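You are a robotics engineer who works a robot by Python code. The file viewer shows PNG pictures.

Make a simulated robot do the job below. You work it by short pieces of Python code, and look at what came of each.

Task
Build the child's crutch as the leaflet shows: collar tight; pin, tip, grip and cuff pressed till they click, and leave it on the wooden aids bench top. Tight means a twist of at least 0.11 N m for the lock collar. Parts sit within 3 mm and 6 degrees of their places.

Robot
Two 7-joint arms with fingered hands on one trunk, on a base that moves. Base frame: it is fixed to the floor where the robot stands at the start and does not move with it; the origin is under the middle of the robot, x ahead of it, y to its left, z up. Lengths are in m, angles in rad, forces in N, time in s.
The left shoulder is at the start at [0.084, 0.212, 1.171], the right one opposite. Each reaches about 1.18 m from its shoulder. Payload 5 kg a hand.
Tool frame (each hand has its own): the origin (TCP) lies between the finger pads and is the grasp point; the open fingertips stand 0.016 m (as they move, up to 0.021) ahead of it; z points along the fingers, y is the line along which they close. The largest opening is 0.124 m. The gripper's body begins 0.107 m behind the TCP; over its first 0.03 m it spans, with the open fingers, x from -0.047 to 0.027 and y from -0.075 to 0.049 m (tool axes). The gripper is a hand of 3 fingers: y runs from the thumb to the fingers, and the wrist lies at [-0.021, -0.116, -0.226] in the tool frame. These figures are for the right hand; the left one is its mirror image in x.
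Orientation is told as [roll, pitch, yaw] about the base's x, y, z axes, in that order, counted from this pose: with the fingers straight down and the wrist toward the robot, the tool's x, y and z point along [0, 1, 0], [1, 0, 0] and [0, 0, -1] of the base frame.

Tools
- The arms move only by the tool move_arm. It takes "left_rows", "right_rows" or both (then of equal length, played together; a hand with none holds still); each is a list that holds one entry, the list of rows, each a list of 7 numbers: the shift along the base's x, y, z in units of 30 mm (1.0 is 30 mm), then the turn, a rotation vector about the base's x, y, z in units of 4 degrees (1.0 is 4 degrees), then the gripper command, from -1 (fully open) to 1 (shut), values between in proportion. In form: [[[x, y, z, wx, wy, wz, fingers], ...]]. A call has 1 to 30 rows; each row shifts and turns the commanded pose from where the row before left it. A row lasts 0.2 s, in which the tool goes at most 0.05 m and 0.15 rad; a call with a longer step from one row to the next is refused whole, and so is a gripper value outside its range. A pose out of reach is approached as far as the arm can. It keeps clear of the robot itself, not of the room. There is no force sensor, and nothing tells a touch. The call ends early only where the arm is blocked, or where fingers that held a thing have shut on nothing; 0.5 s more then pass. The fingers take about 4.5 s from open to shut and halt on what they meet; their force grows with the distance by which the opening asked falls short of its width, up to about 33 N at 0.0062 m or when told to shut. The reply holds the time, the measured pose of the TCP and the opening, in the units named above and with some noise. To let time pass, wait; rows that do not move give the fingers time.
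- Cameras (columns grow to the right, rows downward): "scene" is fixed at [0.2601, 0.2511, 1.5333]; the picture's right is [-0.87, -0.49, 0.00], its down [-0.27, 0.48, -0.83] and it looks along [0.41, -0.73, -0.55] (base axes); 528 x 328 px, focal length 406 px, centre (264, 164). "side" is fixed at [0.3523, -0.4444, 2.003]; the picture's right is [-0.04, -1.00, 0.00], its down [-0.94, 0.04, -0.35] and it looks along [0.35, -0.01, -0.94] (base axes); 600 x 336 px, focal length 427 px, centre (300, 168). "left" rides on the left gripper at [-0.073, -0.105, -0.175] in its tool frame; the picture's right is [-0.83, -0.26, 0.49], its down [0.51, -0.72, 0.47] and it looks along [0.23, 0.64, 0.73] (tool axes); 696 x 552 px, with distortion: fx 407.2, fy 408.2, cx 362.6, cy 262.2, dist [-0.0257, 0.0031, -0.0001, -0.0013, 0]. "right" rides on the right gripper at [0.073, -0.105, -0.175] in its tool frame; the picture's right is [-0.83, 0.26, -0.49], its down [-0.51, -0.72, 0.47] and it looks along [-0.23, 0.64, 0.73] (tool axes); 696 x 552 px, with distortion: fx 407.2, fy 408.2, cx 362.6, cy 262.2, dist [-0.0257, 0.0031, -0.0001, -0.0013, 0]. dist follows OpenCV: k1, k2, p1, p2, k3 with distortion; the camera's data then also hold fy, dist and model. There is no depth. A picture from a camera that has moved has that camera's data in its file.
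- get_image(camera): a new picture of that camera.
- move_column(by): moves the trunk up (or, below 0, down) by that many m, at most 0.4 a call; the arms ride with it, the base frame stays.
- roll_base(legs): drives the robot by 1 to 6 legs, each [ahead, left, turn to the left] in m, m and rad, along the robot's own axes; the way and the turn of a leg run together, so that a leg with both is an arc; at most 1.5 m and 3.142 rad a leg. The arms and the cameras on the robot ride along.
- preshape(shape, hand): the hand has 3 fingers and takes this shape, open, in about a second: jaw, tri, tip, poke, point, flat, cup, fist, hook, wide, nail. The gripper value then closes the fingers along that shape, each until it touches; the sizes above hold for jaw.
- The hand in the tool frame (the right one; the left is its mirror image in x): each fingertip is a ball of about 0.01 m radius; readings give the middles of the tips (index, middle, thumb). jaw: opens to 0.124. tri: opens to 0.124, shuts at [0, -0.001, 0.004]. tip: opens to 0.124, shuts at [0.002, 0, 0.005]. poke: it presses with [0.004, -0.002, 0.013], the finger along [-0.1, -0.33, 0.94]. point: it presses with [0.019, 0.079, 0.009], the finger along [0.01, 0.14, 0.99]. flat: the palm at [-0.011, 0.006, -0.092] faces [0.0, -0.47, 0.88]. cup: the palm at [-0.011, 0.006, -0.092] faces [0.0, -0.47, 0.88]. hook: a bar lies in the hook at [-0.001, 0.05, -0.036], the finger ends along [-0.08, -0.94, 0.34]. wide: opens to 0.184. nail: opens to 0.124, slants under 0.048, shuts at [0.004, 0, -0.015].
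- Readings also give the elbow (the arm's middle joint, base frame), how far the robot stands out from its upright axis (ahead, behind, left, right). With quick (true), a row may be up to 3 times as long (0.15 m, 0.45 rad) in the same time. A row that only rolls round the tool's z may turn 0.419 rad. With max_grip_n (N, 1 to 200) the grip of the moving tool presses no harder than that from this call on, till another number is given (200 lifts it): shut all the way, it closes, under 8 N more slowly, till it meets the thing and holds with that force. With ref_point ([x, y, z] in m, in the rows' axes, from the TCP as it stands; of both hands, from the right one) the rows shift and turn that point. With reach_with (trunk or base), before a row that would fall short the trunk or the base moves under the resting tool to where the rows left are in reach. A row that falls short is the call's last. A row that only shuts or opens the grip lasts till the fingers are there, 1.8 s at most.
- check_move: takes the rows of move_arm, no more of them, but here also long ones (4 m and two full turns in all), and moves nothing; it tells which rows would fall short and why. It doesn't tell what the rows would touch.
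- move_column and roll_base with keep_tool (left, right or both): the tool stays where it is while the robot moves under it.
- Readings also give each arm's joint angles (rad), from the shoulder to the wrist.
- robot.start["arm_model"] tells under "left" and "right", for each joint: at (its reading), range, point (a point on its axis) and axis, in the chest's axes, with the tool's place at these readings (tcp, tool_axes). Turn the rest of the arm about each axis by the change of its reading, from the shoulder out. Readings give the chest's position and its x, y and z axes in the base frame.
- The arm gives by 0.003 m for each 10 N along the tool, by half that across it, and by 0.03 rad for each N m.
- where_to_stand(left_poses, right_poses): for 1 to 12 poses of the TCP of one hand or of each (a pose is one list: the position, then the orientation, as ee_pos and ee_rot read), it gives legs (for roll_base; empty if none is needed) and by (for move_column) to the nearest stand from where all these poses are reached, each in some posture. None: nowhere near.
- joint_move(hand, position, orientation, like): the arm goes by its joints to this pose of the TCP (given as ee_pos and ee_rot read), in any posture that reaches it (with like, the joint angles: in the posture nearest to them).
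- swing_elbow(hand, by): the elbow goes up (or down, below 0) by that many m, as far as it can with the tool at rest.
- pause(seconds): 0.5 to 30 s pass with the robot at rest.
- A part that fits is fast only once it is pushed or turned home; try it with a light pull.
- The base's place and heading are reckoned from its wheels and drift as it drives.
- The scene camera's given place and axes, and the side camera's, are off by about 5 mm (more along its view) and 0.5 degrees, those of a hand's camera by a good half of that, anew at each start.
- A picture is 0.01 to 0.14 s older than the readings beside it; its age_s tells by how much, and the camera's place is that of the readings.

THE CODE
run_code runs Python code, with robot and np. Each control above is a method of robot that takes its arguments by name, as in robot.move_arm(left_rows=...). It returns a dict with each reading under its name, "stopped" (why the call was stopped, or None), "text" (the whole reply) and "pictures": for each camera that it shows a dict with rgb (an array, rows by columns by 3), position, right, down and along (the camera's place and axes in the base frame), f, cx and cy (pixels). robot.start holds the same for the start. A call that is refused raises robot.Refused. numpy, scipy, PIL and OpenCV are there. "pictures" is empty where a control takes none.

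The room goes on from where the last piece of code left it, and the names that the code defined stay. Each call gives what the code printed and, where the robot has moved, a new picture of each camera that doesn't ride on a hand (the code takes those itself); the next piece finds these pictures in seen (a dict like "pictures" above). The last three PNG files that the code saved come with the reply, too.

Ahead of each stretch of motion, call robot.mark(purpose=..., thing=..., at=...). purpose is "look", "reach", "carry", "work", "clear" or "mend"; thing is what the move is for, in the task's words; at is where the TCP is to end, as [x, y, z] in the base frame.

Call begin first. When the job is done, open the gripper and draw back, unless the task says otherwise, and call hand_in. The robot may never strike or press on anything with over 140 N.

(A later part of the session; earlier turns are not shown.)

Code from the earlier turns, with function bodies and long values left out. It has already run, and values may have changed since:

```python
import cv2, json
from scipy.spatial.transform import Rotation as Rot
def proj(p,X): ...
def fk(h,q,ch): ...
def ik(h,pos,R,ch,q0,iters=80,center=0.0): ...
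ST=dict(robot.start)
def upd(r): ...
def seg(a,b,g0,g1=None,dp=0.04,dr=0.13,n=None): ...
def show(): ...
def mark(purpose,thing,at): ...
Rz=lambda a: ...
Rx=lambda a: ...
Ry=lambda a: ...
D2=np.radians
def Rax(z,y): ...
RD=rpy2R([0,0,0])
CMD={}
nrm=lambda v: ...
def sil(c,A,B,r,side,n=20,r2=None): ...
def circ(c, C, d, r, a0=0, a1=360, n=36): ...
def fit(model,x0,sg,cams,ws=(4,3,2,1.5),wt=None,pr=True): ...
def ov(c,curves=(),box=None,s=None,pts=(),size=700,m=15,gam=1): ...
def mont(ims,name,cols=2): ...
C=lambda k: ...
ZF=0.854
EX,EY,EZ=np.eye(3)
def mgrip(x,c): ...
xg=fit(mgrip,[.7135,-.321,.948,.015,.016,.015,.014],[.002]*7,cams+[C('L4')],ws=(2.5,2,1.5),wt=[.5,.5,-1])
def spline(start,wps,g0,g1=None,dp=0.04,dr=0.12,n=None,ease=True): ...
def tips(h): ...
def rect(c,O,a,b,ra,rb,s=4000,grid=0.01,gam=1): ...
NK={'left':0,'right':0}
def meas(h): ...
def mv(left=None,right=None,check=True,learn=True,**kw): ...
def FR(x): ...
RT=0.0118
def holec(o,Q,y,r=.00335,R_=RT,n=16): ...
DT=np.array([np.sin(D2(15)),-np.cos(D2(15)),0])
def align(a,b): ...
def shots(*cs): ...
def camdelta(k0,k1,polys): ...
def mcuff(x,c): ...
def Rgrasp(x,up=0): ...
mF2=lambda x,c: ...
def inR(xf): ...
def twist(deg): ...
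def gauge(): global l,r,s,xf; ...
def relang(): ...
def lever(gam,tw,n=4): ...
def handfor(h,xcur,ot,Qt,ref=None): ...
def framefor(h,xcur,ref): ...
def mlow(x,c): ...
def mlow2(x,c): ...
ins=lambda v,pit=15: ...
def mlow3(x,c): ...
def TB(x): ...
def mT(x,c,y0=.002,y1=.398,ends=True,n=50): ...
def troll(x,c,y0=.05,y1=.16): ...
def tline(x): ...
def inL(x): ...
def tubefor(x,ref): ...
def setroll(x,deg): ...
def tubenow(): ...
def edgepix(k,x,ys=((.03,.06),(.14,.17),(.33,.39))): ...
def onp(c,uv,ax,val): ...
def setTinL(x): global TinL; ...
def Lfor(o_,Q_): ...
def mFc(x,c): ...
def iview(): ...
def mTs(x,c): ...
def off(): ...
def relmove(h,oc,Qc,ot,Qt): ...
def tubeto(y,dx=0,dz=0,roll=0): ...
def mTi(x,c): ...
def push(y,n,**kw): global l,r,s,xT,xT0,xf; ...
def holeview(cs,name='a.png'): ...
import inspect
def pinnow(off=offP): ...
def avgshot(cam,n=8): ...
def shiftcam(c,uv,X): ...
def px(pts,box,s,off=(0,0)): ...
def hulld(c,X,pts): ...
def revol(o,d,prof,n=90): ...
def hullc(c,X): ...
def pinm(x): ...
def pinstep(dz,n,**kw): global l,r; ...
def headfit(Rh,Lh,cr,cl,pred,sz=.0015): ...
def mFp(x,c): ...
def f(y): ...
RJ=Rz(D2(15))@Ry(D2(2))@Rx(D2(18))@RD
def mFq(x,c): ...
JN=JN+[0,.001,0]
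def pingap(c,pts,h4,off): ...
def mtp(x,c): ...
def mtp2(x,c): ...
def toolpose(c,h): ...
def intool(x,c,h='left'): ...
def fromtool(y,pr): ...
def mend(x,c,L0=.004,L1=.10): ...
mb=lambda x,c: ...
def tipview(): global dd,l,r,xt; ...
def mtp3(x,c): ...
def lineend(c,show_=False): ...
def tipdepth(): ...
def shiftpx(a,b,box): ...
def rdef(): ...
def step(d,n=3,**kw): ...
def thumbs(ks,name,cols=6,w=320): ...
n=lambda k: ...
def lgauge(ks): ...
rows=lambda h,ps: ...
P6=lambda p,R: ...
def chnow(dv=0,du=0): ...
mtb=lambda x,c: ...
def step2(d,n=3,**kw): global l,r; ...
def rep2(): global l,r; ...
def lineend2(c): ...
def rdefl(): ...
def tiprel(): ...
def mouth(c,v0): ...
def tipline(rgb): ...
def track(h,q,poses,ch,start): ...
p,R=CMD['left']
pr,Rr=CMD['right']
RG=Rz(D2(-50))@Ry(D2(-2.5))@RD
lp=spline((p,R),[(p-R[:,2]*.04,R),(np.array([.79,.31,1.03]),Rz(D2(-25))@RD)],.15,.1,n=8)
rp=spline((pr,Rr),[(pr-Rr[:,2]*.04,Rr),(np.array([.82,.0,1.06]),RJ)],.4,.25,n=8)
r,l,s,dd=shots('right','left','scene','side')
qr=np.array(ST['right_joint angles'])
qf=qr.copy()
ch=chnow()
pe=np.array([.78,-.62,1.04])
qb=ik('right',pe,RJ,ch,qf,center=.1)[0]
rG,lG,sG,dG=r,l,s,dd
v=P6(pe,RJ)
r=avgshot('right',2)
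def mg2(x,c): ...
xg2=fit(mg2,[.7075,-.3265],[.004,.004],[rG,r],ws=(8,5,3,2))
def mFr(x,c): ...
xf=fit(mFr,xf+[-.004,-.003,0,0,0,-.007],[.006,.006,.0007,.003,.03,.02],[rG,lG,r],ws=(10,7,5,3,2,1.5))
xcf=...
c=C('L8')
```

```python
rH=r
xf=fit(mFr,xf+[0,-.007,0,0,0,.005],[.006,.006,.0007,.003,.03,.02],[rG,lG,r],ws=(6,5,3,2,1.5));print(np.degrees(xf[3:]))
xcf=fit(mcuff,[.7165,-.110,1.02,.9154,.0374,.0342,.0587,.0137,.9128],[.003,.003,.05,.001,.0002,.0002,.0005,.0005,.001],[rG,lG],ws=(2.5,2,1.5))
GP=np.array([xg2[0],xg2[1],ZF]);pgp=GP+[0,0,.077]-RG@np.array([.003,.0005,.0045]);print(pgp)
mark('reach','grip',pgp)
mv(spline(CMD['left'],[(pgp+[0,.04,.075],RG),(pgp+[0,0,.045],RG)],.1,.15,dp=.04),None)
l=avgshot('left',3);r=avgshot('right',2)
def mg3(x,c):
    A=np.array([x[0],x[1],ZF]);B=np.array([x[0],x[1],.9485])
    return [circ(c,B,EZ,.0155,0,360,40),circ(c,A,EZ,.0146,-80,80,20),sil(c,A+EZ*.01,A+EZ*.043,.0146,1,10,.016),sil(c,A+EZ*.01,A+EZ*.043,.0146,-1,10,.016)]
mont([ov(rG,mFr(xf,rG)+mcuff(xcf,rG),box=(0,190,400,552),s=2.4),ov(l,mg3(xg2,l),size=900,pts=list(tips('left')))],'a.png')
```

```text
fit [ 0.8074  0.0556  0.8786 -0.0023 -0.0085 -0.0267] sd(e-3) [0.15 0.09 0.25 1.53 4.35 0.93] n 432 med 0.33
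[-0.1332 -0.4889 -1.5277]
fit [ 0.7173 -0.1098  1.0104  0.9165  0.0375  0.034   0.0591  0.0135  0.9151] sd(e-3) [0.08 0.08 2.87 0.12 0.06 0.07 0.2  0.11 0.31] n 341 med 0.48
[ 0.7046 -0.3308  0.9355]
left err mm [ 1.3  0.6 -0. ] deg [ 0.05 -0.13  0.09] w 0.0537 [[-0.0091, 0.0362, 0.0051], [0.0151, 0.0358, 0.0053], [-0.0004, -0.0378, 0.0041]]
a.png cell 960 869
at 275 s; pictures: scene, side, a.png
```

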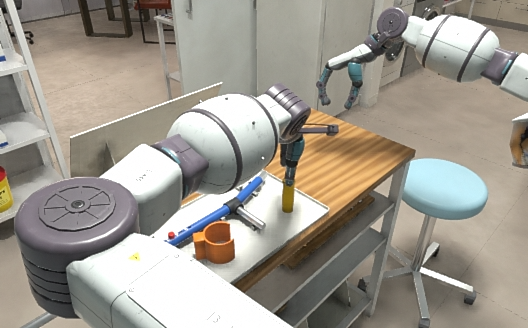

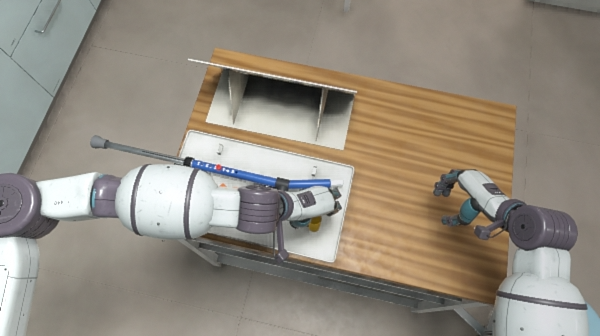

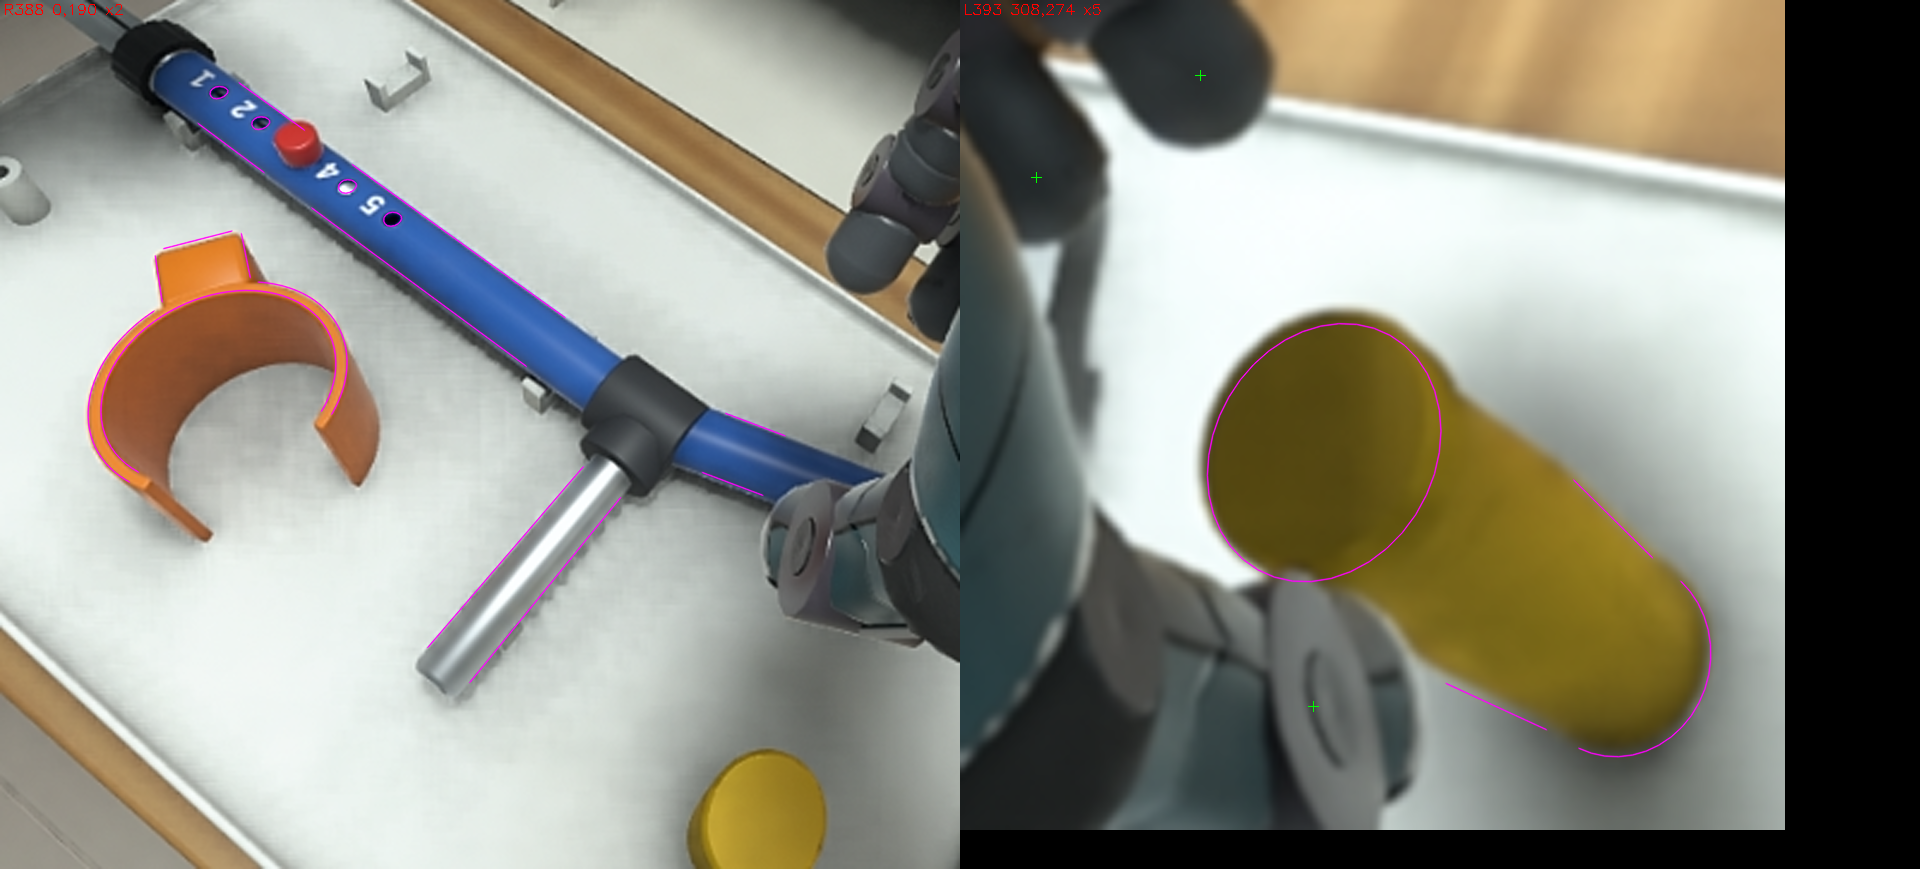

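```python
def mgr(x,c,h0=.0):   # x: mouth centre, direction mouth->cap
    o=x[:3];d=nrm(x[3:6]);back=(c['position']-o)@d>0
    return [circ(c,o,d,.0144,*((-80,80) if back else (0,360)),24)]+[sil(c,o+d*.012,o+d*.042,.0146,s_,12,.0159) for s_ in(1,-1)]+[sil(c,o+d*.046,o+d*.07,.0159,s_,8,.0149) for s_ in(1,-1)]
x=fit(lambda x,c:mgr(np.r_[x,ZF,0,0,1],c)[:4]+[circ(c,[x[0],x[1],.9485],EZ,.0157,90,270,20)],xg2,[.002,.002],[l])
GP=np.r_[x,ZF];pgp=GP+[0,0,.077]-RG@np.array([.003,.0005,.0045])
mv(seg(CMD['left'],(pgp,RG),.15,.27,n=4),None)
mv([CMD['left']+(1,)],None,learn=False,max_grip_n=12)
l=avgshot('left',3);r=avgshot('right',2);s=avgshot('scene',2)
xG=np.r_[GP,0,0,1]
mont([ov(c,mgr(xG,c),size=650,m=30,pts=list(tips('left'))) for c in (l,r,s)],'a.png',3)
```

```text
fit [ 0.708  -0.3303] sd(e-3) [0.15 0.09] n 78 med 0.45
left err mm [ 0.4  0.1 -0.5] deg [ 0.07 -0.14  0.11] w 0.0461 [[-0.0088, 0.0326, 0.0049], [0.0147, 0.0331, 0.0038], [-0.0001, -0.033, 0.0039]]
left err mm [ 0.1  0.2 -0.3] deg [ 0.05 -0.1   0.08] w 0.0244 [[-0.0085, 0.0202, 0.0043], [0.0161, 0.0214, 0.0039], [-0.0004, -0.0219, 0.0035]]
a.png cell 511 644
at 278 s; pictures: scene, side, a.png
```

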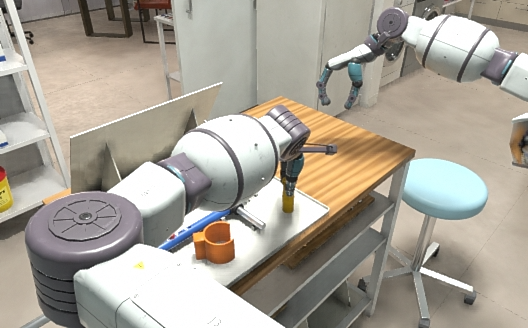

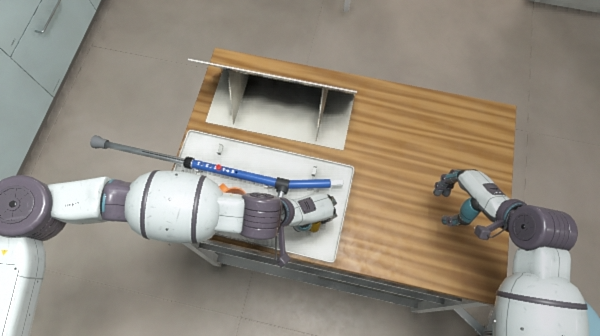

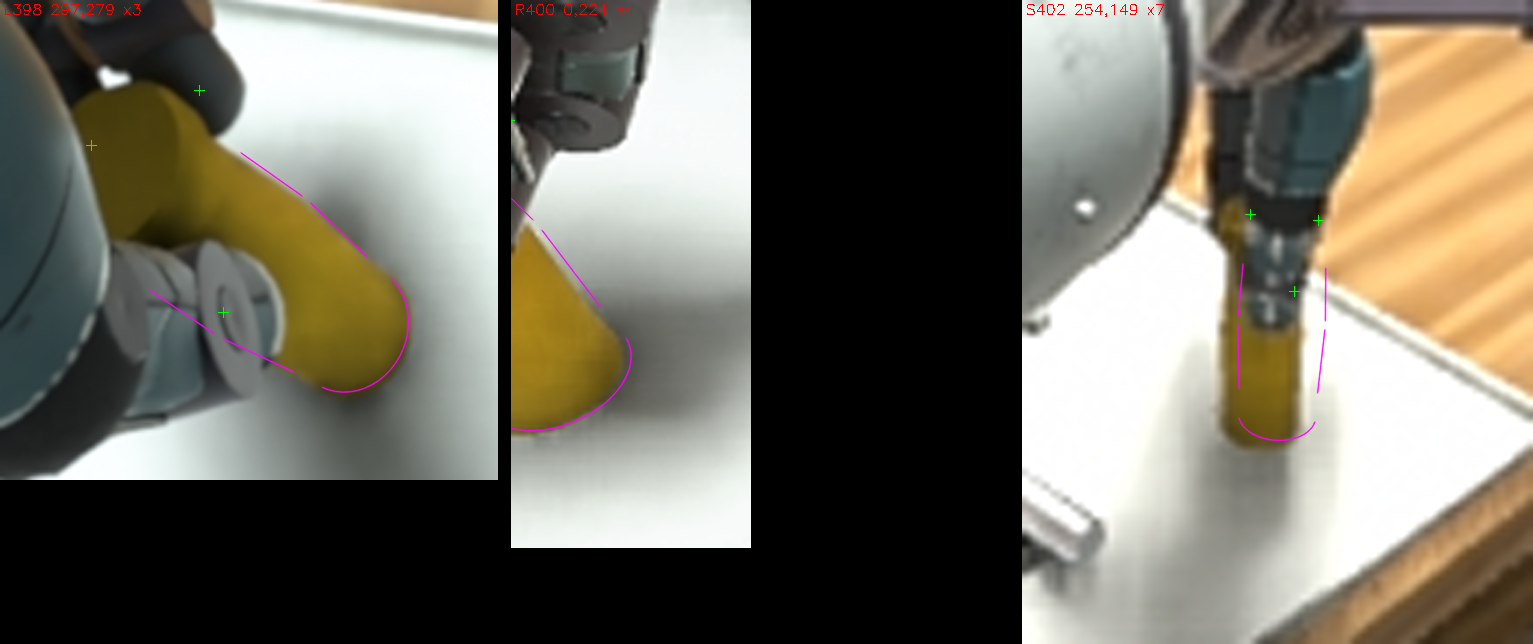

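```python
yg=intool(xG,l);print(yg)
o,Q=FR(xf);J=o+Q@JN;J[2]=.8778
rollF=Rot.from_rotvec(Q[:,1]*D2(14)).as_matrix();Jn=J+[0,0,.008];ds=rollF@(-Q[:,0])
Rg2=Rax(-ds,-Q[:,1]);Rg2=align(Rg2@nrm(yg[3:]),ds)@Rg2
p,R=CMD['left'];m0=p+R@yg[:3]
mp=seg((m0,R),(m0+[0,0,.016],R),1,n=2)+spline((m0+[0,0,.016],R),[(m0+[-.002,.004,.04],R),(Jn+ds*.137,Rg2)],1,dp=.025,dr=.105)
lp=[(m-RR@yg[:3],RR,1) for m,RR,_ in mp]
RJ2=Rz(D2(13.5))@Ry(D2(-3))@Rx(D2(14))@RD
cj=J+Q@DT*.0295;pj=cj-RJ2@np.array([0,-.0005,.003]);print(pj,len(lp))
rp=spline(CMD['right'],[(pj+[.005,-.06,.085],RJ2),(pj-RJ2[:,2]*.036,RJ2)],.25,.2,n=len(lp)-4);rp=[CMD['right']+(.25,)]*4+rp
mark('carry','grip',lp[-1][0])
mv(lp,rp,max_grip_n=16)
l=avgshot('left',3);r=avgshot('right',3)
xG=fromtool(yg,toolpose(l,'left'))
def mFs(x,c):
    o,Q=FR(x);f=lambda y:o+Q[:,1]*y;g=lambda v:o+Q@v
    st=[sil(c,g(JN-EX*.03),g(JN-EX*.105),.009,s_,20) for s_ in(1,-1)]
    if c['name']=='left': return st+[sil(c,g(JN+DT*.06),g(JN+DT*.125),RT,s_,12) for s_ in(1,-1)]
    return st+[sil(c,f(-.108),f(-.225),RT,s_,30) for s_ in(1,-1)]+[holec(o,Q,-.0453-.025*i) for i in (3,4)]
mont([ov(c,mgr(xG,c)+mFs(xf,c),box=(0,0,696,552),s=1.4,pts=list(tips('right'))) for c in (l,r)],'a.png')
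```

```text
[ 0.0031 -0.0021  0.0803  0.001   0.044  -0.999 ]
[ 0.8073 -0.2529  0.8809] 20
left err mm [-0.3 -0.3 -0.1] deg [0.08 0.18 0.05] w 0.0218 [[-0.0085, 0.0186, 0.0055], [0.0159, 0.0212, 0.0033], [-0.0004, -0.0219, 0.0035]]
right err mm [ 0.6  0.3 -1.5] deg [-0.42  0.09  0.08] w 0.0483 [[0.0077, 0.0339, 0.005], [-0.0165, 0.0356, 0.0047], [0.0001, -0.0356, 0.0041]]
a.png cell 974 773
at 282 s; pictures: scene, side, a.png
```

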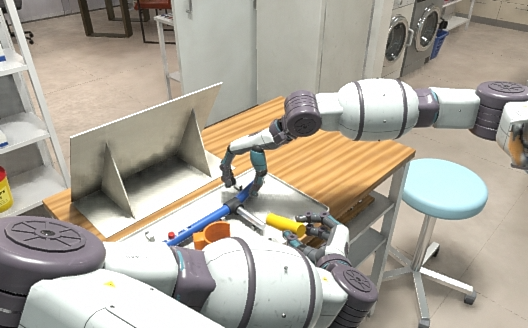

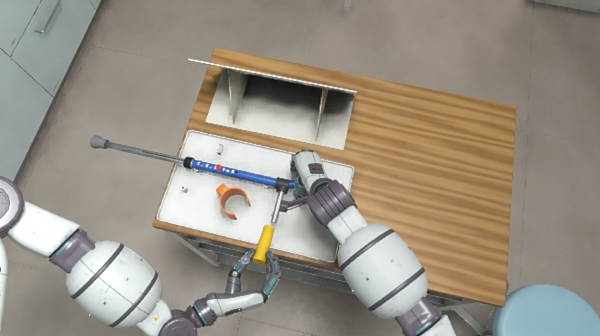

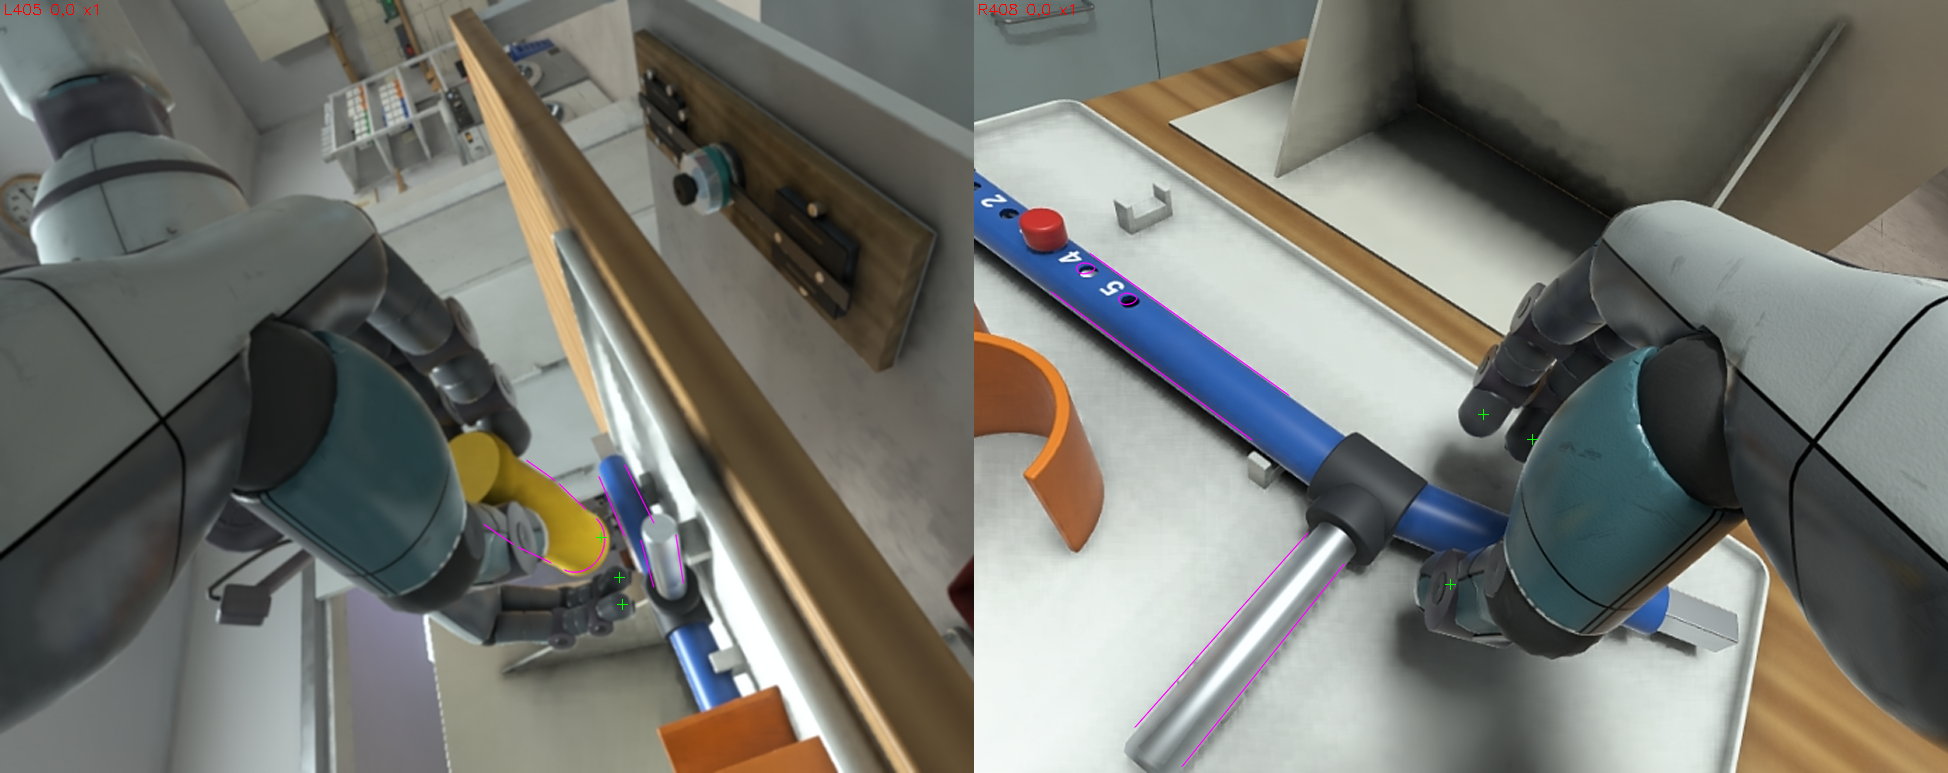

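```python
xf=fit(mFs,xf,[.002,.002,.001,.003,.02,.01],[l,r],ws=(4,3,2,1.5));o,Q=FR(xf);J=o+Q@JN;print(J,np.degrees(xf[3:]))
RJ2=Rz(D2(13.5))@Ry(D2(-2))@Rx(D2(17))@RD
cj=J+Q@DT*.031;pj=cj-RJ2@np.array([0,-.0005,.003]);print(pj)
mark('reach','frame',pj)
mv(None,seg(CMD['right'],(pj,RJ2),.2,.33,n=4))
mv(None,[CMD['right']+(1,)],learn=False,max_grip_n=18)
print(np.array(tips('right'))-J)
l=avgshot('left',2);r=avgshot('right',2)
mont([ov(c,mFs(xf,c),box=(0,0,696,552),s=1.4,pts=list(tips('right'))) for c in (l,r)],'a.png')
```

```text
fit [ 0.8079  0.0549  0.8775  0.0012 -0.0025 -0.027 ] sd(e-3) [0.23 0.14 0.33 1.07 1.95 1.62] n 173 med 0.22
[ 0.8004 -0.2243  0.8772] [ 0.0688 -0.1446 -1.5494]
[ 0.8082 -0.2552  0.88  ]
right err mm [ 0.9 -1.1  2. ] deg [-0.03 -0.23  0.08] w 0.0399 [[0.0085, 0.03, 0.0053], [-0.0154, 0.0297, 0.0044], [-0.0004, -0.0323, 0.0038]]
right err mm [ 0.6 -0.8  1.1] deg [ 0.05 -0.1  -0.04] w 0.0158 [[0.0091, 0.0166, 0.0045], [-0.0155, 0.0171, 0.0058], [0.0002, -0.0219, 0.0046]]
[[ 0.0229 -0.0183  0.0031]
 [ 0.0291 -0.0407 -0.0053]
 [-0.0124 -0.0355 -0.0011]]
a.png cell 974 773
at 285 s; pictures: scene, side, a.png
```

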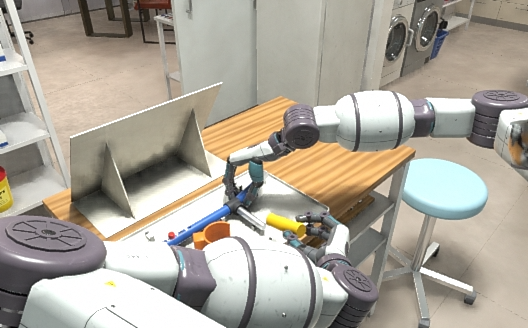

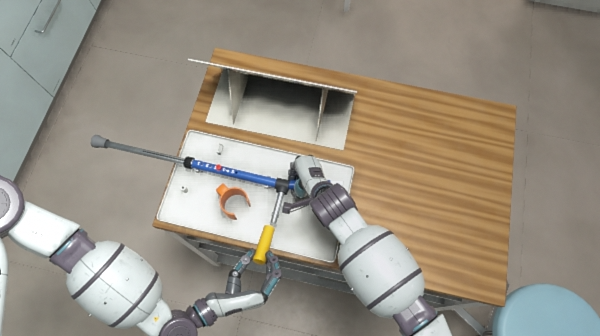

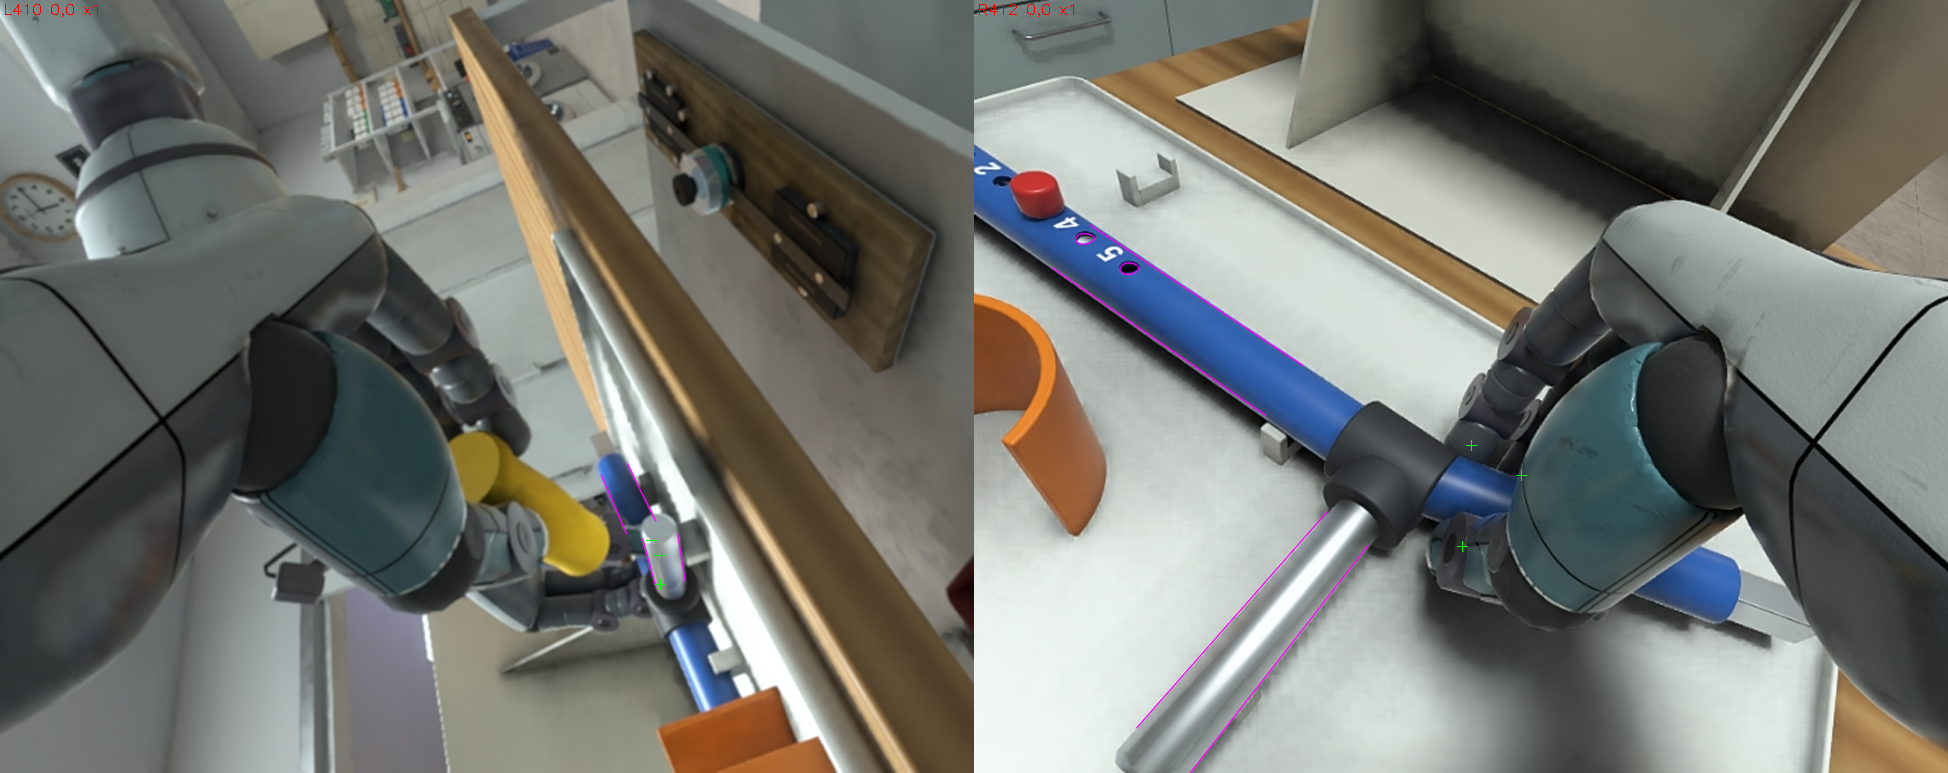

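```python
p,R=CMD['right'];PV=o-Q[:,1]*.03
def fmove(t): return Rot.from_rotvec(-Q[:,0]*.008/.25*min(1,t*1.3)).as_matrix()@Rot.from_rotvec(Q[:,1]*D2(14)*t).as_matrix()
path=[(PV+fmove(t)@(p-PV),fmove(t)@R,1) for t in (.15,.38,.62,.85,1)]
mark('work','frame',path[-1][0])
mv(None,path,learn=False)
M=fmove(1);xf0=xf.copy();xf=np.r_[PV+M@(o-PV),Rot.from_matrix(M@Q).as_rotvec()]
l=avgshot('left',4);r=avgshot('right',3);s=avgshot('scene',3);dd=avgshot('side',3)
mont([ov(l,mFs(xf,l)+mgr(xG,l),size=900),ov(r,mFs(xf,r),box=(0,0,696,552),s=1.4),ov(s,box=(215,185,325,255),s=8),ov(dd,box=(225,170,325,275),s=8)],'a.png')
```

```text
right err mm [-0.2  1.5  0.7] deg [ 0.29  0.06 -0.01] w 0.0151 [[0.0091, 0.0166, 0.0045], [-0.0157, 0.0157, 0.0055], [0.0007, -0.023, 0.0043]]
a.png cell 974 840
at 286 s; pictures: scene, side, a.png
```

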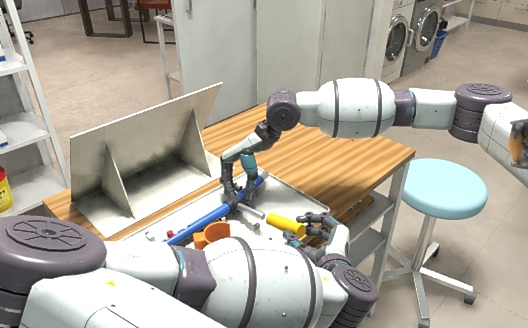

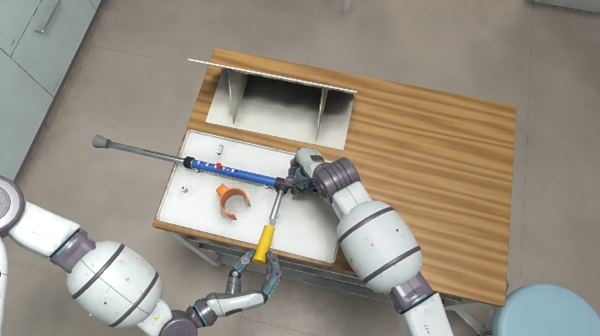

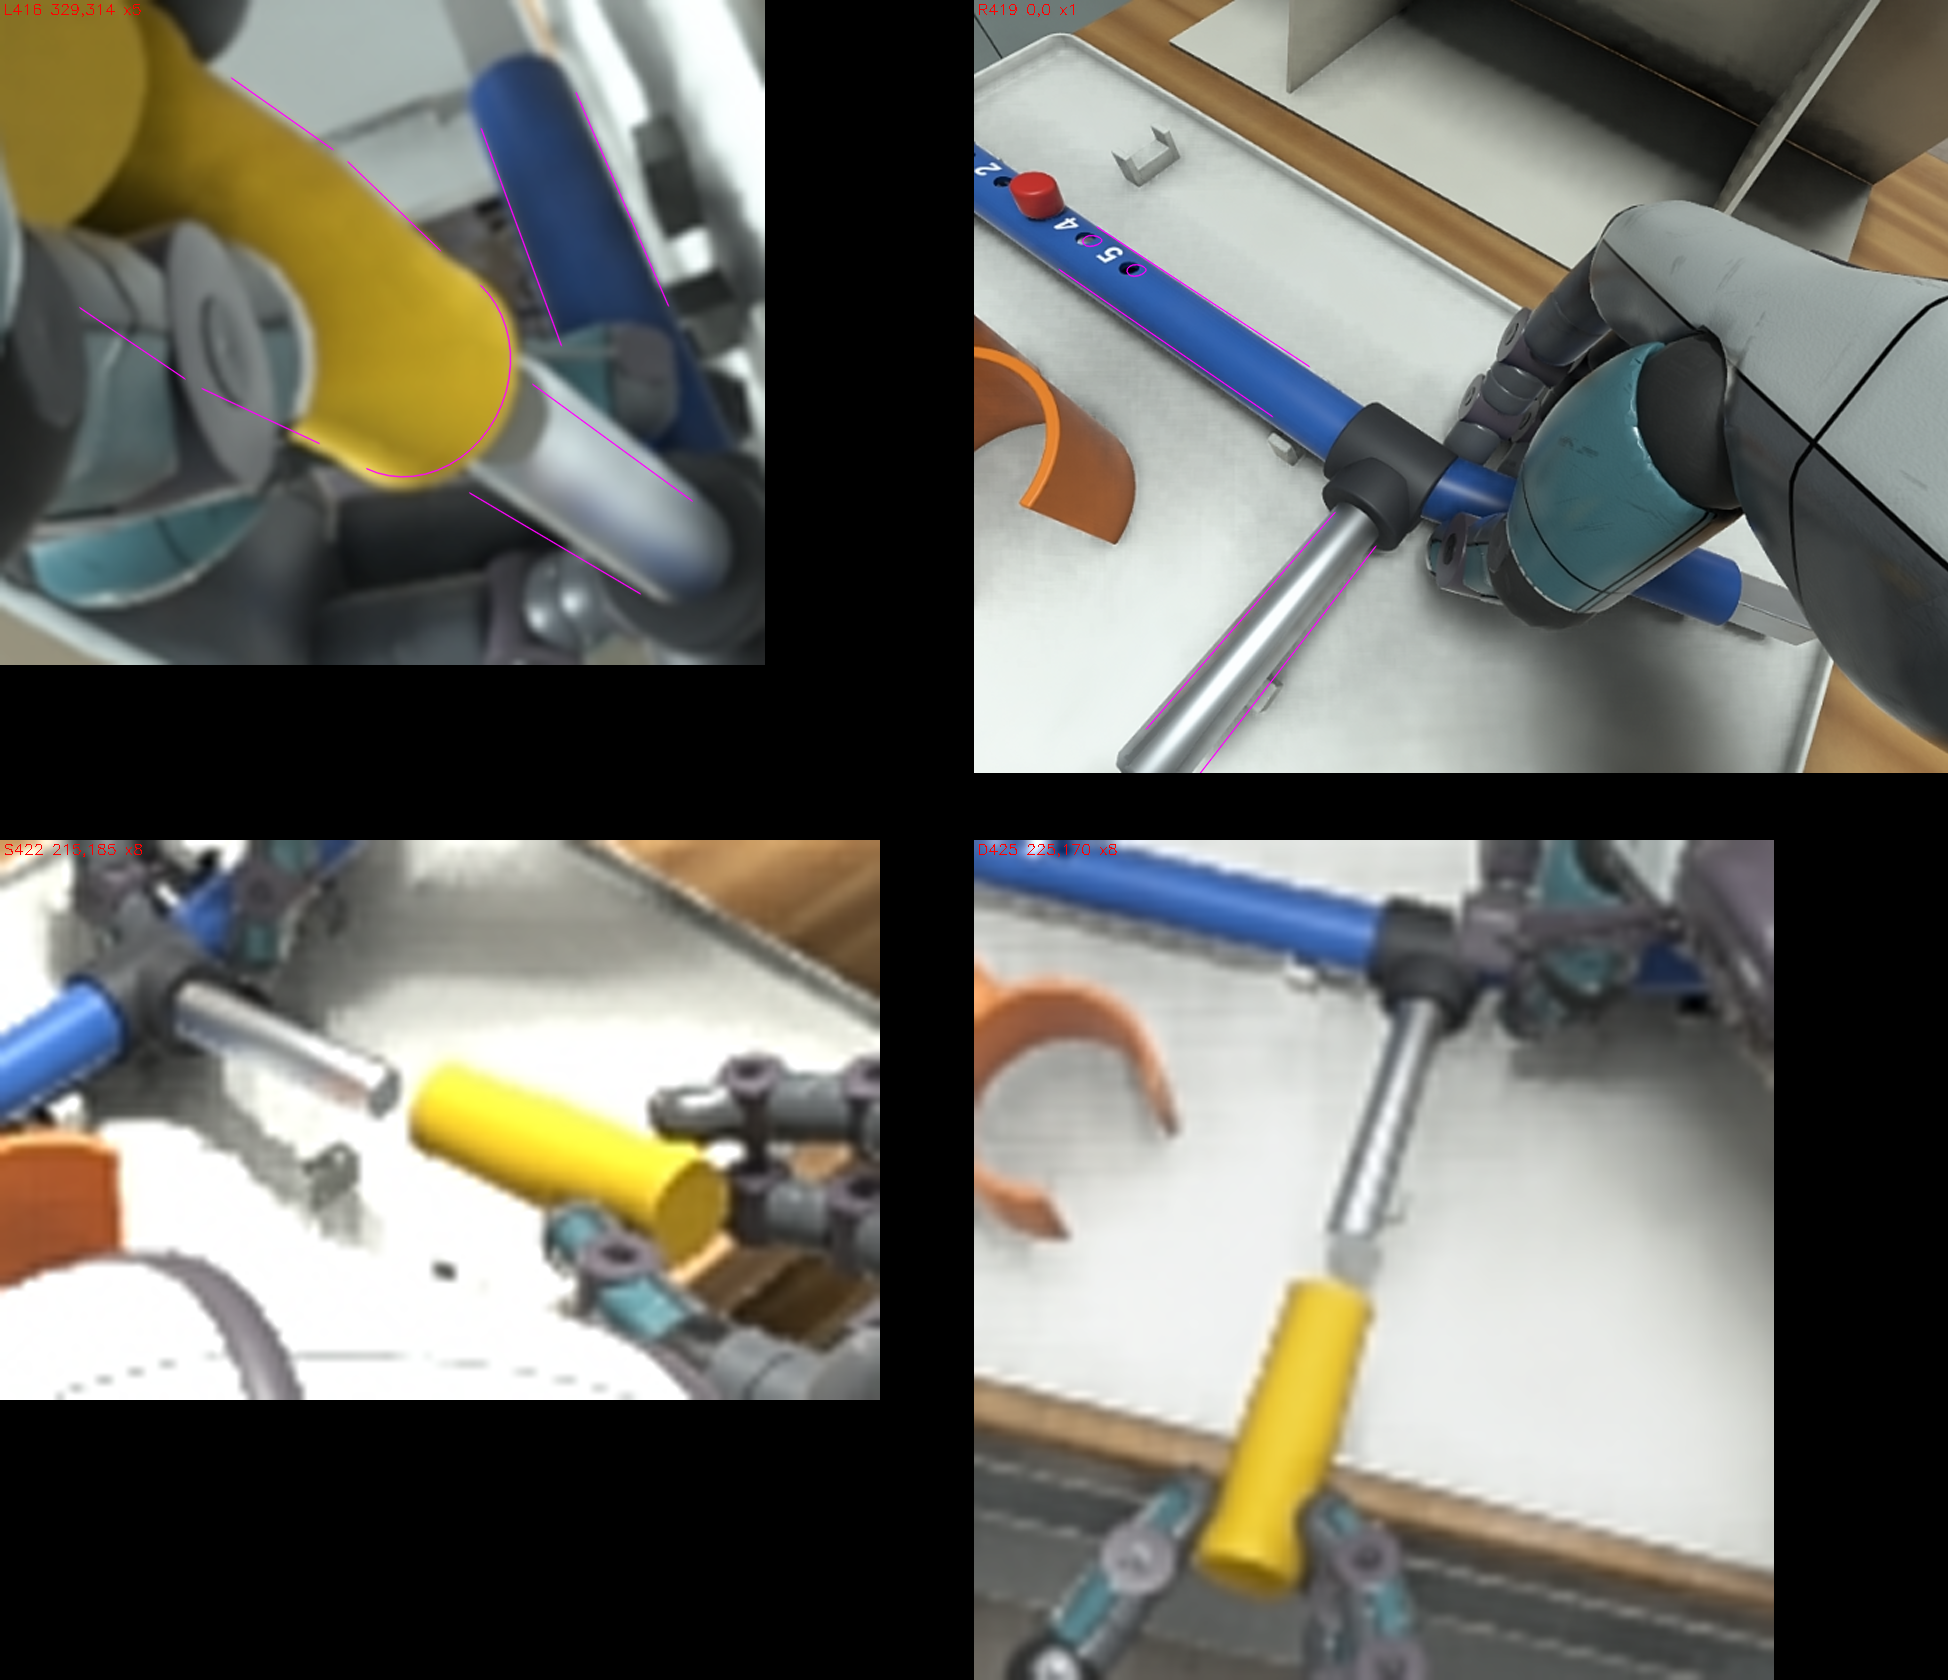

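```python
def toW(X,c,off):  # off: scene(3) side(3) right(3) yaw
    if c['name'] in('scene','side'):
        C0=np.array([.75,-.22,.9]);return (X-C0)@Rz(off[9]).T+C0+(off[:3] if c['name']=='scene' else off[3:6])
    return X+off[6:9] if c['name']=='right' else X
def mAll(x,c):
    o,Q=FR(x[:6]);g=lambda v:o+Q@v;m=x[6:9];d=nrm([-1,x[9],x[10]]);n=c['name'];f=lambda y:o+Q[:,1]*y
    cs=[sil(c,g(JN-EX*.03),g(JN-EX*min(.105,(m-g(JN))@-Q[:,0]-(.03 if n=='left' else .012))),.009,s_,16) for s_ in(1,-1)]
    if n=='right': cs+=[sil(c,f(-.108),f(-.225),RT,s_,20) for s_ in(1,-1)]+[holec(o,Q,-.0453-.025*i) for i in (3,4)]
    elif n=='left': cs+=[sil(c,g(JN+DT*.06),g(JN+DT*.125),RT,s_,12) for s_ in(1,-1)]
    else: cs+=[sil(c,f(-.15),f(-.25),RT,s_,14) for s_ in(1,-1)]
    gg=mgr(np.r_[m,d],c)
    if n=='left': 
        a,b=(1,2) if proj(c,gg[1])[:,1].mean()<proj(c,gg[2])[:,1].mean() else (2,1);cs+=[gg[0],gg[a],gg[a+2],gg[b][:2]]
    elif n!='right': cs+=gg[1:]+([gg[0]] if n=='scene' else [circ(c,m,d,.0144,-70,70,10)])
    return [toW(X,c,x[11:]) for X in cs]
xG=fromtool(yg,toolpose(l,'left'))
xa=np.r_[xf+[0,.0015,0,0,-.015,0],xG[:3]+[0,.001,-.001],xG[4]/-xG[3],xG[5]/-xG[3],.003,.009,0,.003,.009,0,0,0,0,.012]
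sga=np.r_[.002,.002,.002,.01,.03,.01,.0008,.003,.003,.03,.03,.003,.003,.001,.003,.003,.001,.0007,.0007,.0007,.008]
xa=fit(mAll,xa,sga,[l,r,s,dd],ws=(4,3,2,1.5,1.2))
def grel(x):
    o,Q=FR(x[:6]);J=o+Q@JN;e=Q.T@(x[6:9]-J);d=Q.T@nrm([-1,x[9],x[10]]);print('mouth in frame mm',(e*1000).round(2),'dir deg',np.degrees(d[1:]).round(2),'roll',np.degrees(x[3:6]).round(1))
grel(xa)
mont([ov(c,mAll(xa,c),size=900) for c in (l,r,s,dd)],'a.png')
```

```text
fit [ 0.8083  0.0559  0.8781 -0.021   0.2052 -0.0413  0.6658 -0.2184  0.9167  0.0354  0.2445  0.0016  0.0078 -0.0003  0.0033  0.0069 -0.0001  0.0003
  0.0002  0.0012  0.0113] sd(e-3) [0.56 0.35 0.6  1.73 2.4  1.26 0.56 0.27 0.14 9.22 6.48 0.97 0.9  0.91 0.66 0.44 0.99 0.52 0.36 0.46 4.37] n 453 med 0.3
mouth in frame mm [-135.39   -1.25    4.15] dir deg [-0.53  1.99] roll [-1.2 11.8 -2.4]
a.png cell 816 816
at 286 s; pictures: a.png
```

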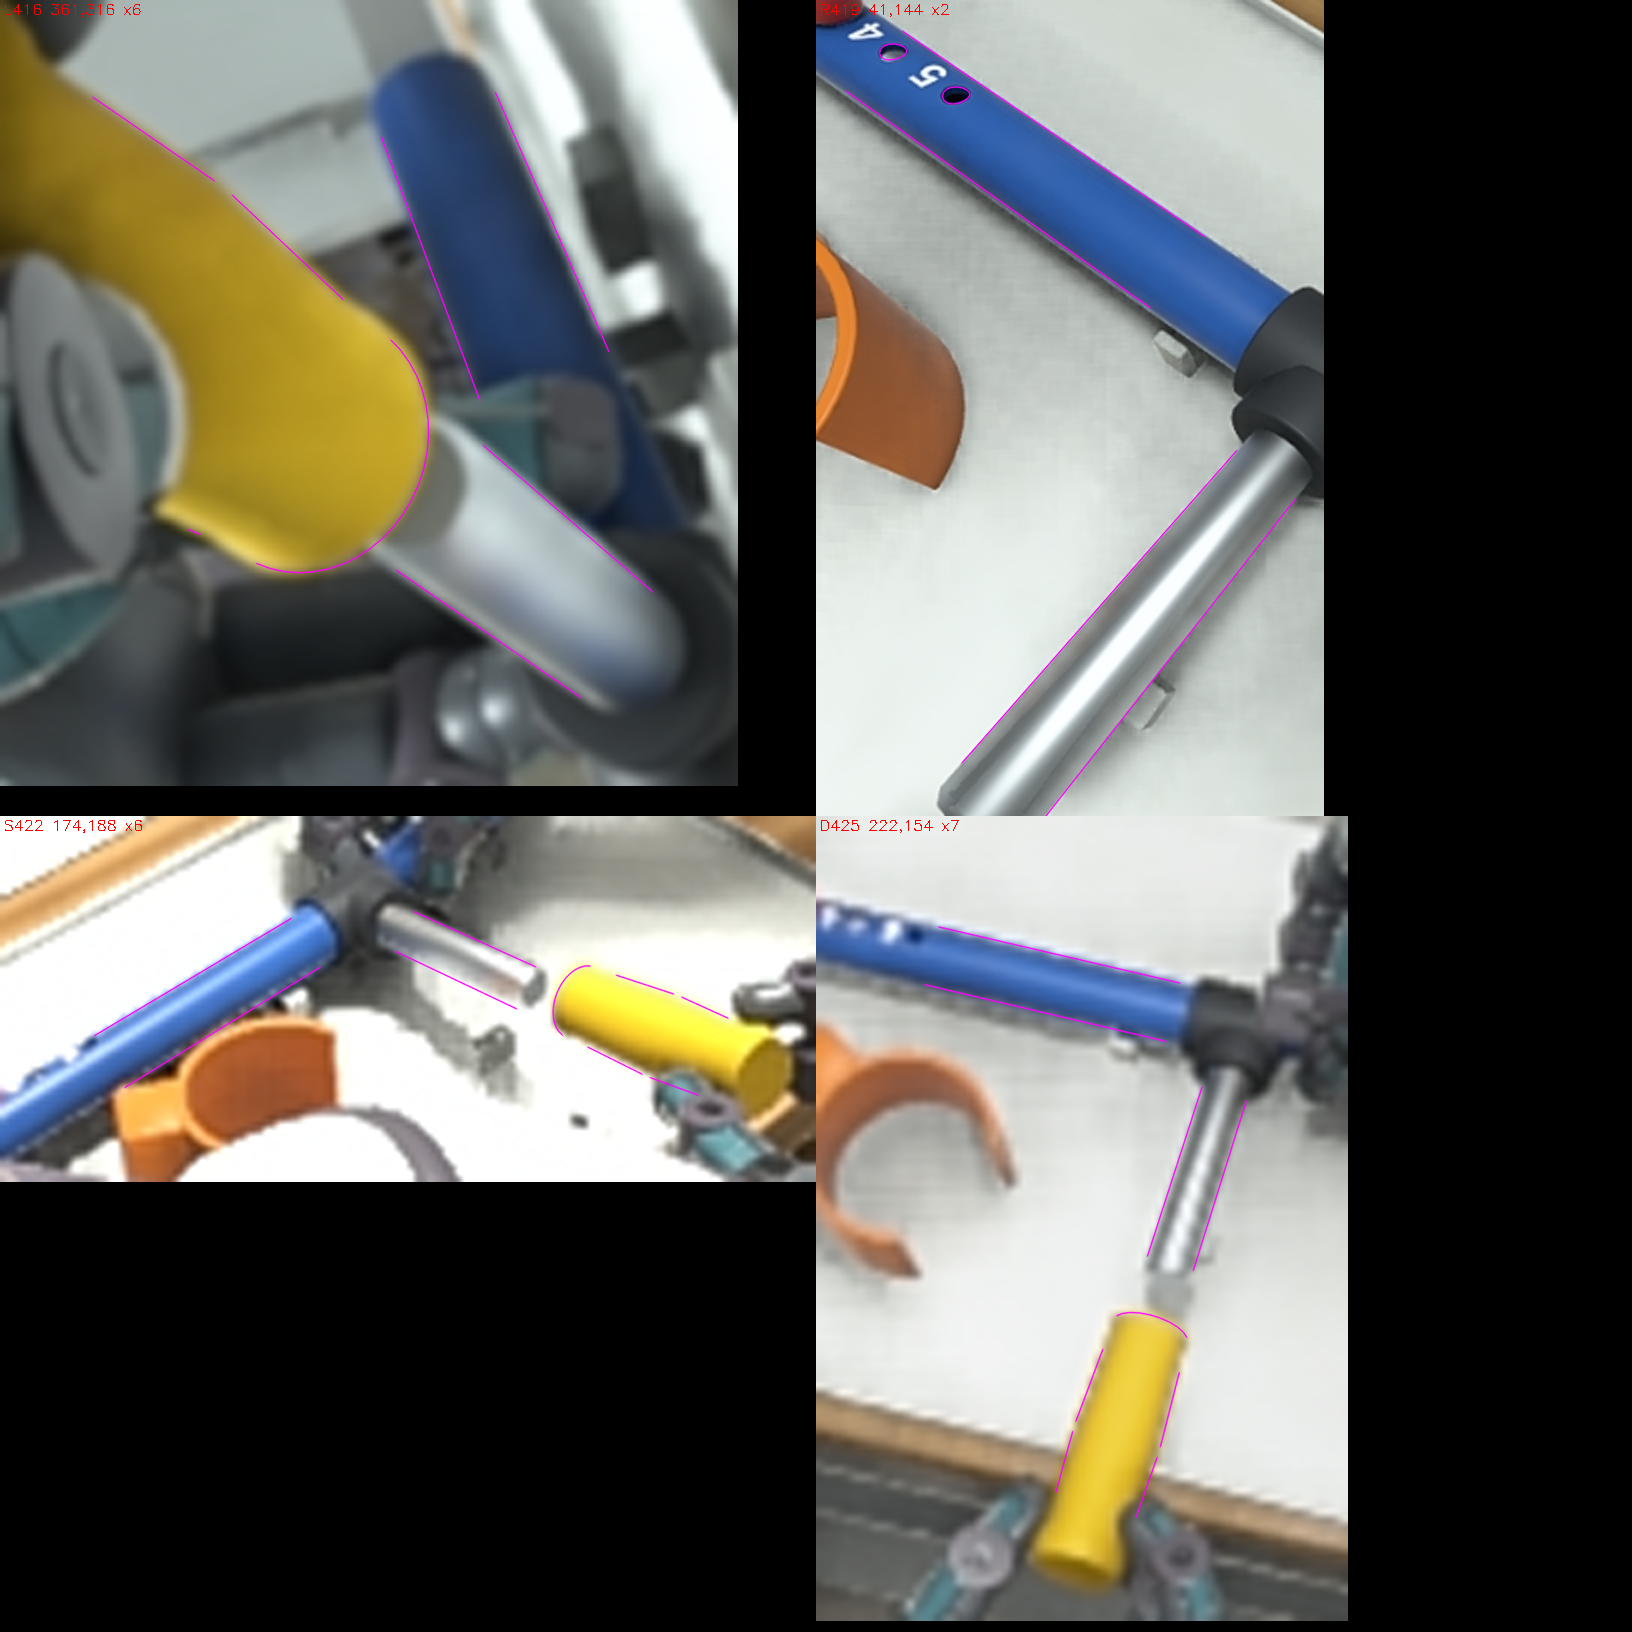

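```python
import inspect
show()
print(CMD['left'][0], CMD['right'][0], NK)
print(xa)
print(grel(xa))
```

```text
t 286.4 stopped None base [-0.0361, -0.0769, -0.272] chest [0.0312, -0.0949, 1.1829]
left [ 0.5874 -0.2167  0.9325] [ 76.3  -0.6 -93.9] w 0.0221 q [2.288, 0.38, -2.192, 2.381, -0.269, -1.267, 0.613] elb [0.5289 0.2687 1.2264]
right [ 0.8079 -0.2536  0.8874] [19.1 11.9 13.5] w 0.0151 q [2.005, 0.827, -1.52, 1.573, 1.522, -1.004, 0.625] elb [ 0.4084 -0.6271  1.1326]
[ 0.588  -0.2165  0.9334] [ 0.8091 -0.2554  0.8874] {'left': 4, 'right': 3}
[ 0.8083  0.0559  0.8781 -0.021   0.2052 -0.0413  0.6658 -0.2184  0.9167  0.0354  0.2445  0.0016  0.0078 -0.0003  0.0033  0.0069 -0.0001  0.0003
  0.0002  0.0012  0.0113]
mouth in frame mm [-135.39   -1.25    4.15] dir deg [-0.53  1.99] roll [-1.2 11.8 -2.4]
None
at 286 s; pictures: none, as the robot has not moved
```

```python
l,r,s,dd=[avgshot(c,4) for c in('left','right','scene','side')]
xa=fit(mAll,xa,sga,[l,r,s,dd],ws=(3,2,1.5,1.2));grel(xa)
mont([ov(c,mAll(xa,c),size=900) for c in(l,r,s,dd)],'a.png')
mont([c['rgb'] for c in(l,r,s,dd)],'b.png')
print(yg, sga)
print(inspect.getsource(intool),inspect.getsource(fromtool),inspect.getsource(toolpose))
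```

```text
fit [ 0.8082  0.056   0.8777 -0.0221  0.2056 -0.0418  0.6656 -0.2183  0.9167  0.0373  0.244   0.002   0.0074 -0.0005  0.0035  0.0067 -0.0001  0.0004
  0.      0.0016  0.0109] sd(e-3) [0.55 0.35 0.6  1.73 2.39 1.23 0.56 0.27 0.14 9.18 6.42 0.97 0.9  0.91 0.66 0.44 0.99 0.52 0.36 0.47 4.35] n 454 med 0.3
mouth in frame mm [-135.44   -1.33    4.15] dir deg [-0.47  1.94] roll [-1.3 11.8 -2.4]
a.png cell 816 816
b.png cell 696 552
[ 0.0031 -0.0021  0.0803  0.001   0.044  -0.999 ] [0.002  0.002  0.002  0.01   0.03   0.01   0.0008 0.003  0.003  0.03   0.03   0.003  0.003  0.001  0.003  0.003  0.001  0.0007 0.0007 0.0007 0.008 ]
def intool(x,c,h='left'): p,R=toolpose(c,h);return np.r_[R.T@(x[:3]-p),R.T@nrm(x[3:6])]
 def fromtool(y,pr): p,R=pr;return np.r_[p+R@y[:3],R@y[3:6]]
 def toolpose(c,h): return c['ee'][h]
at 286 s; pictures: a.png, b.png
```

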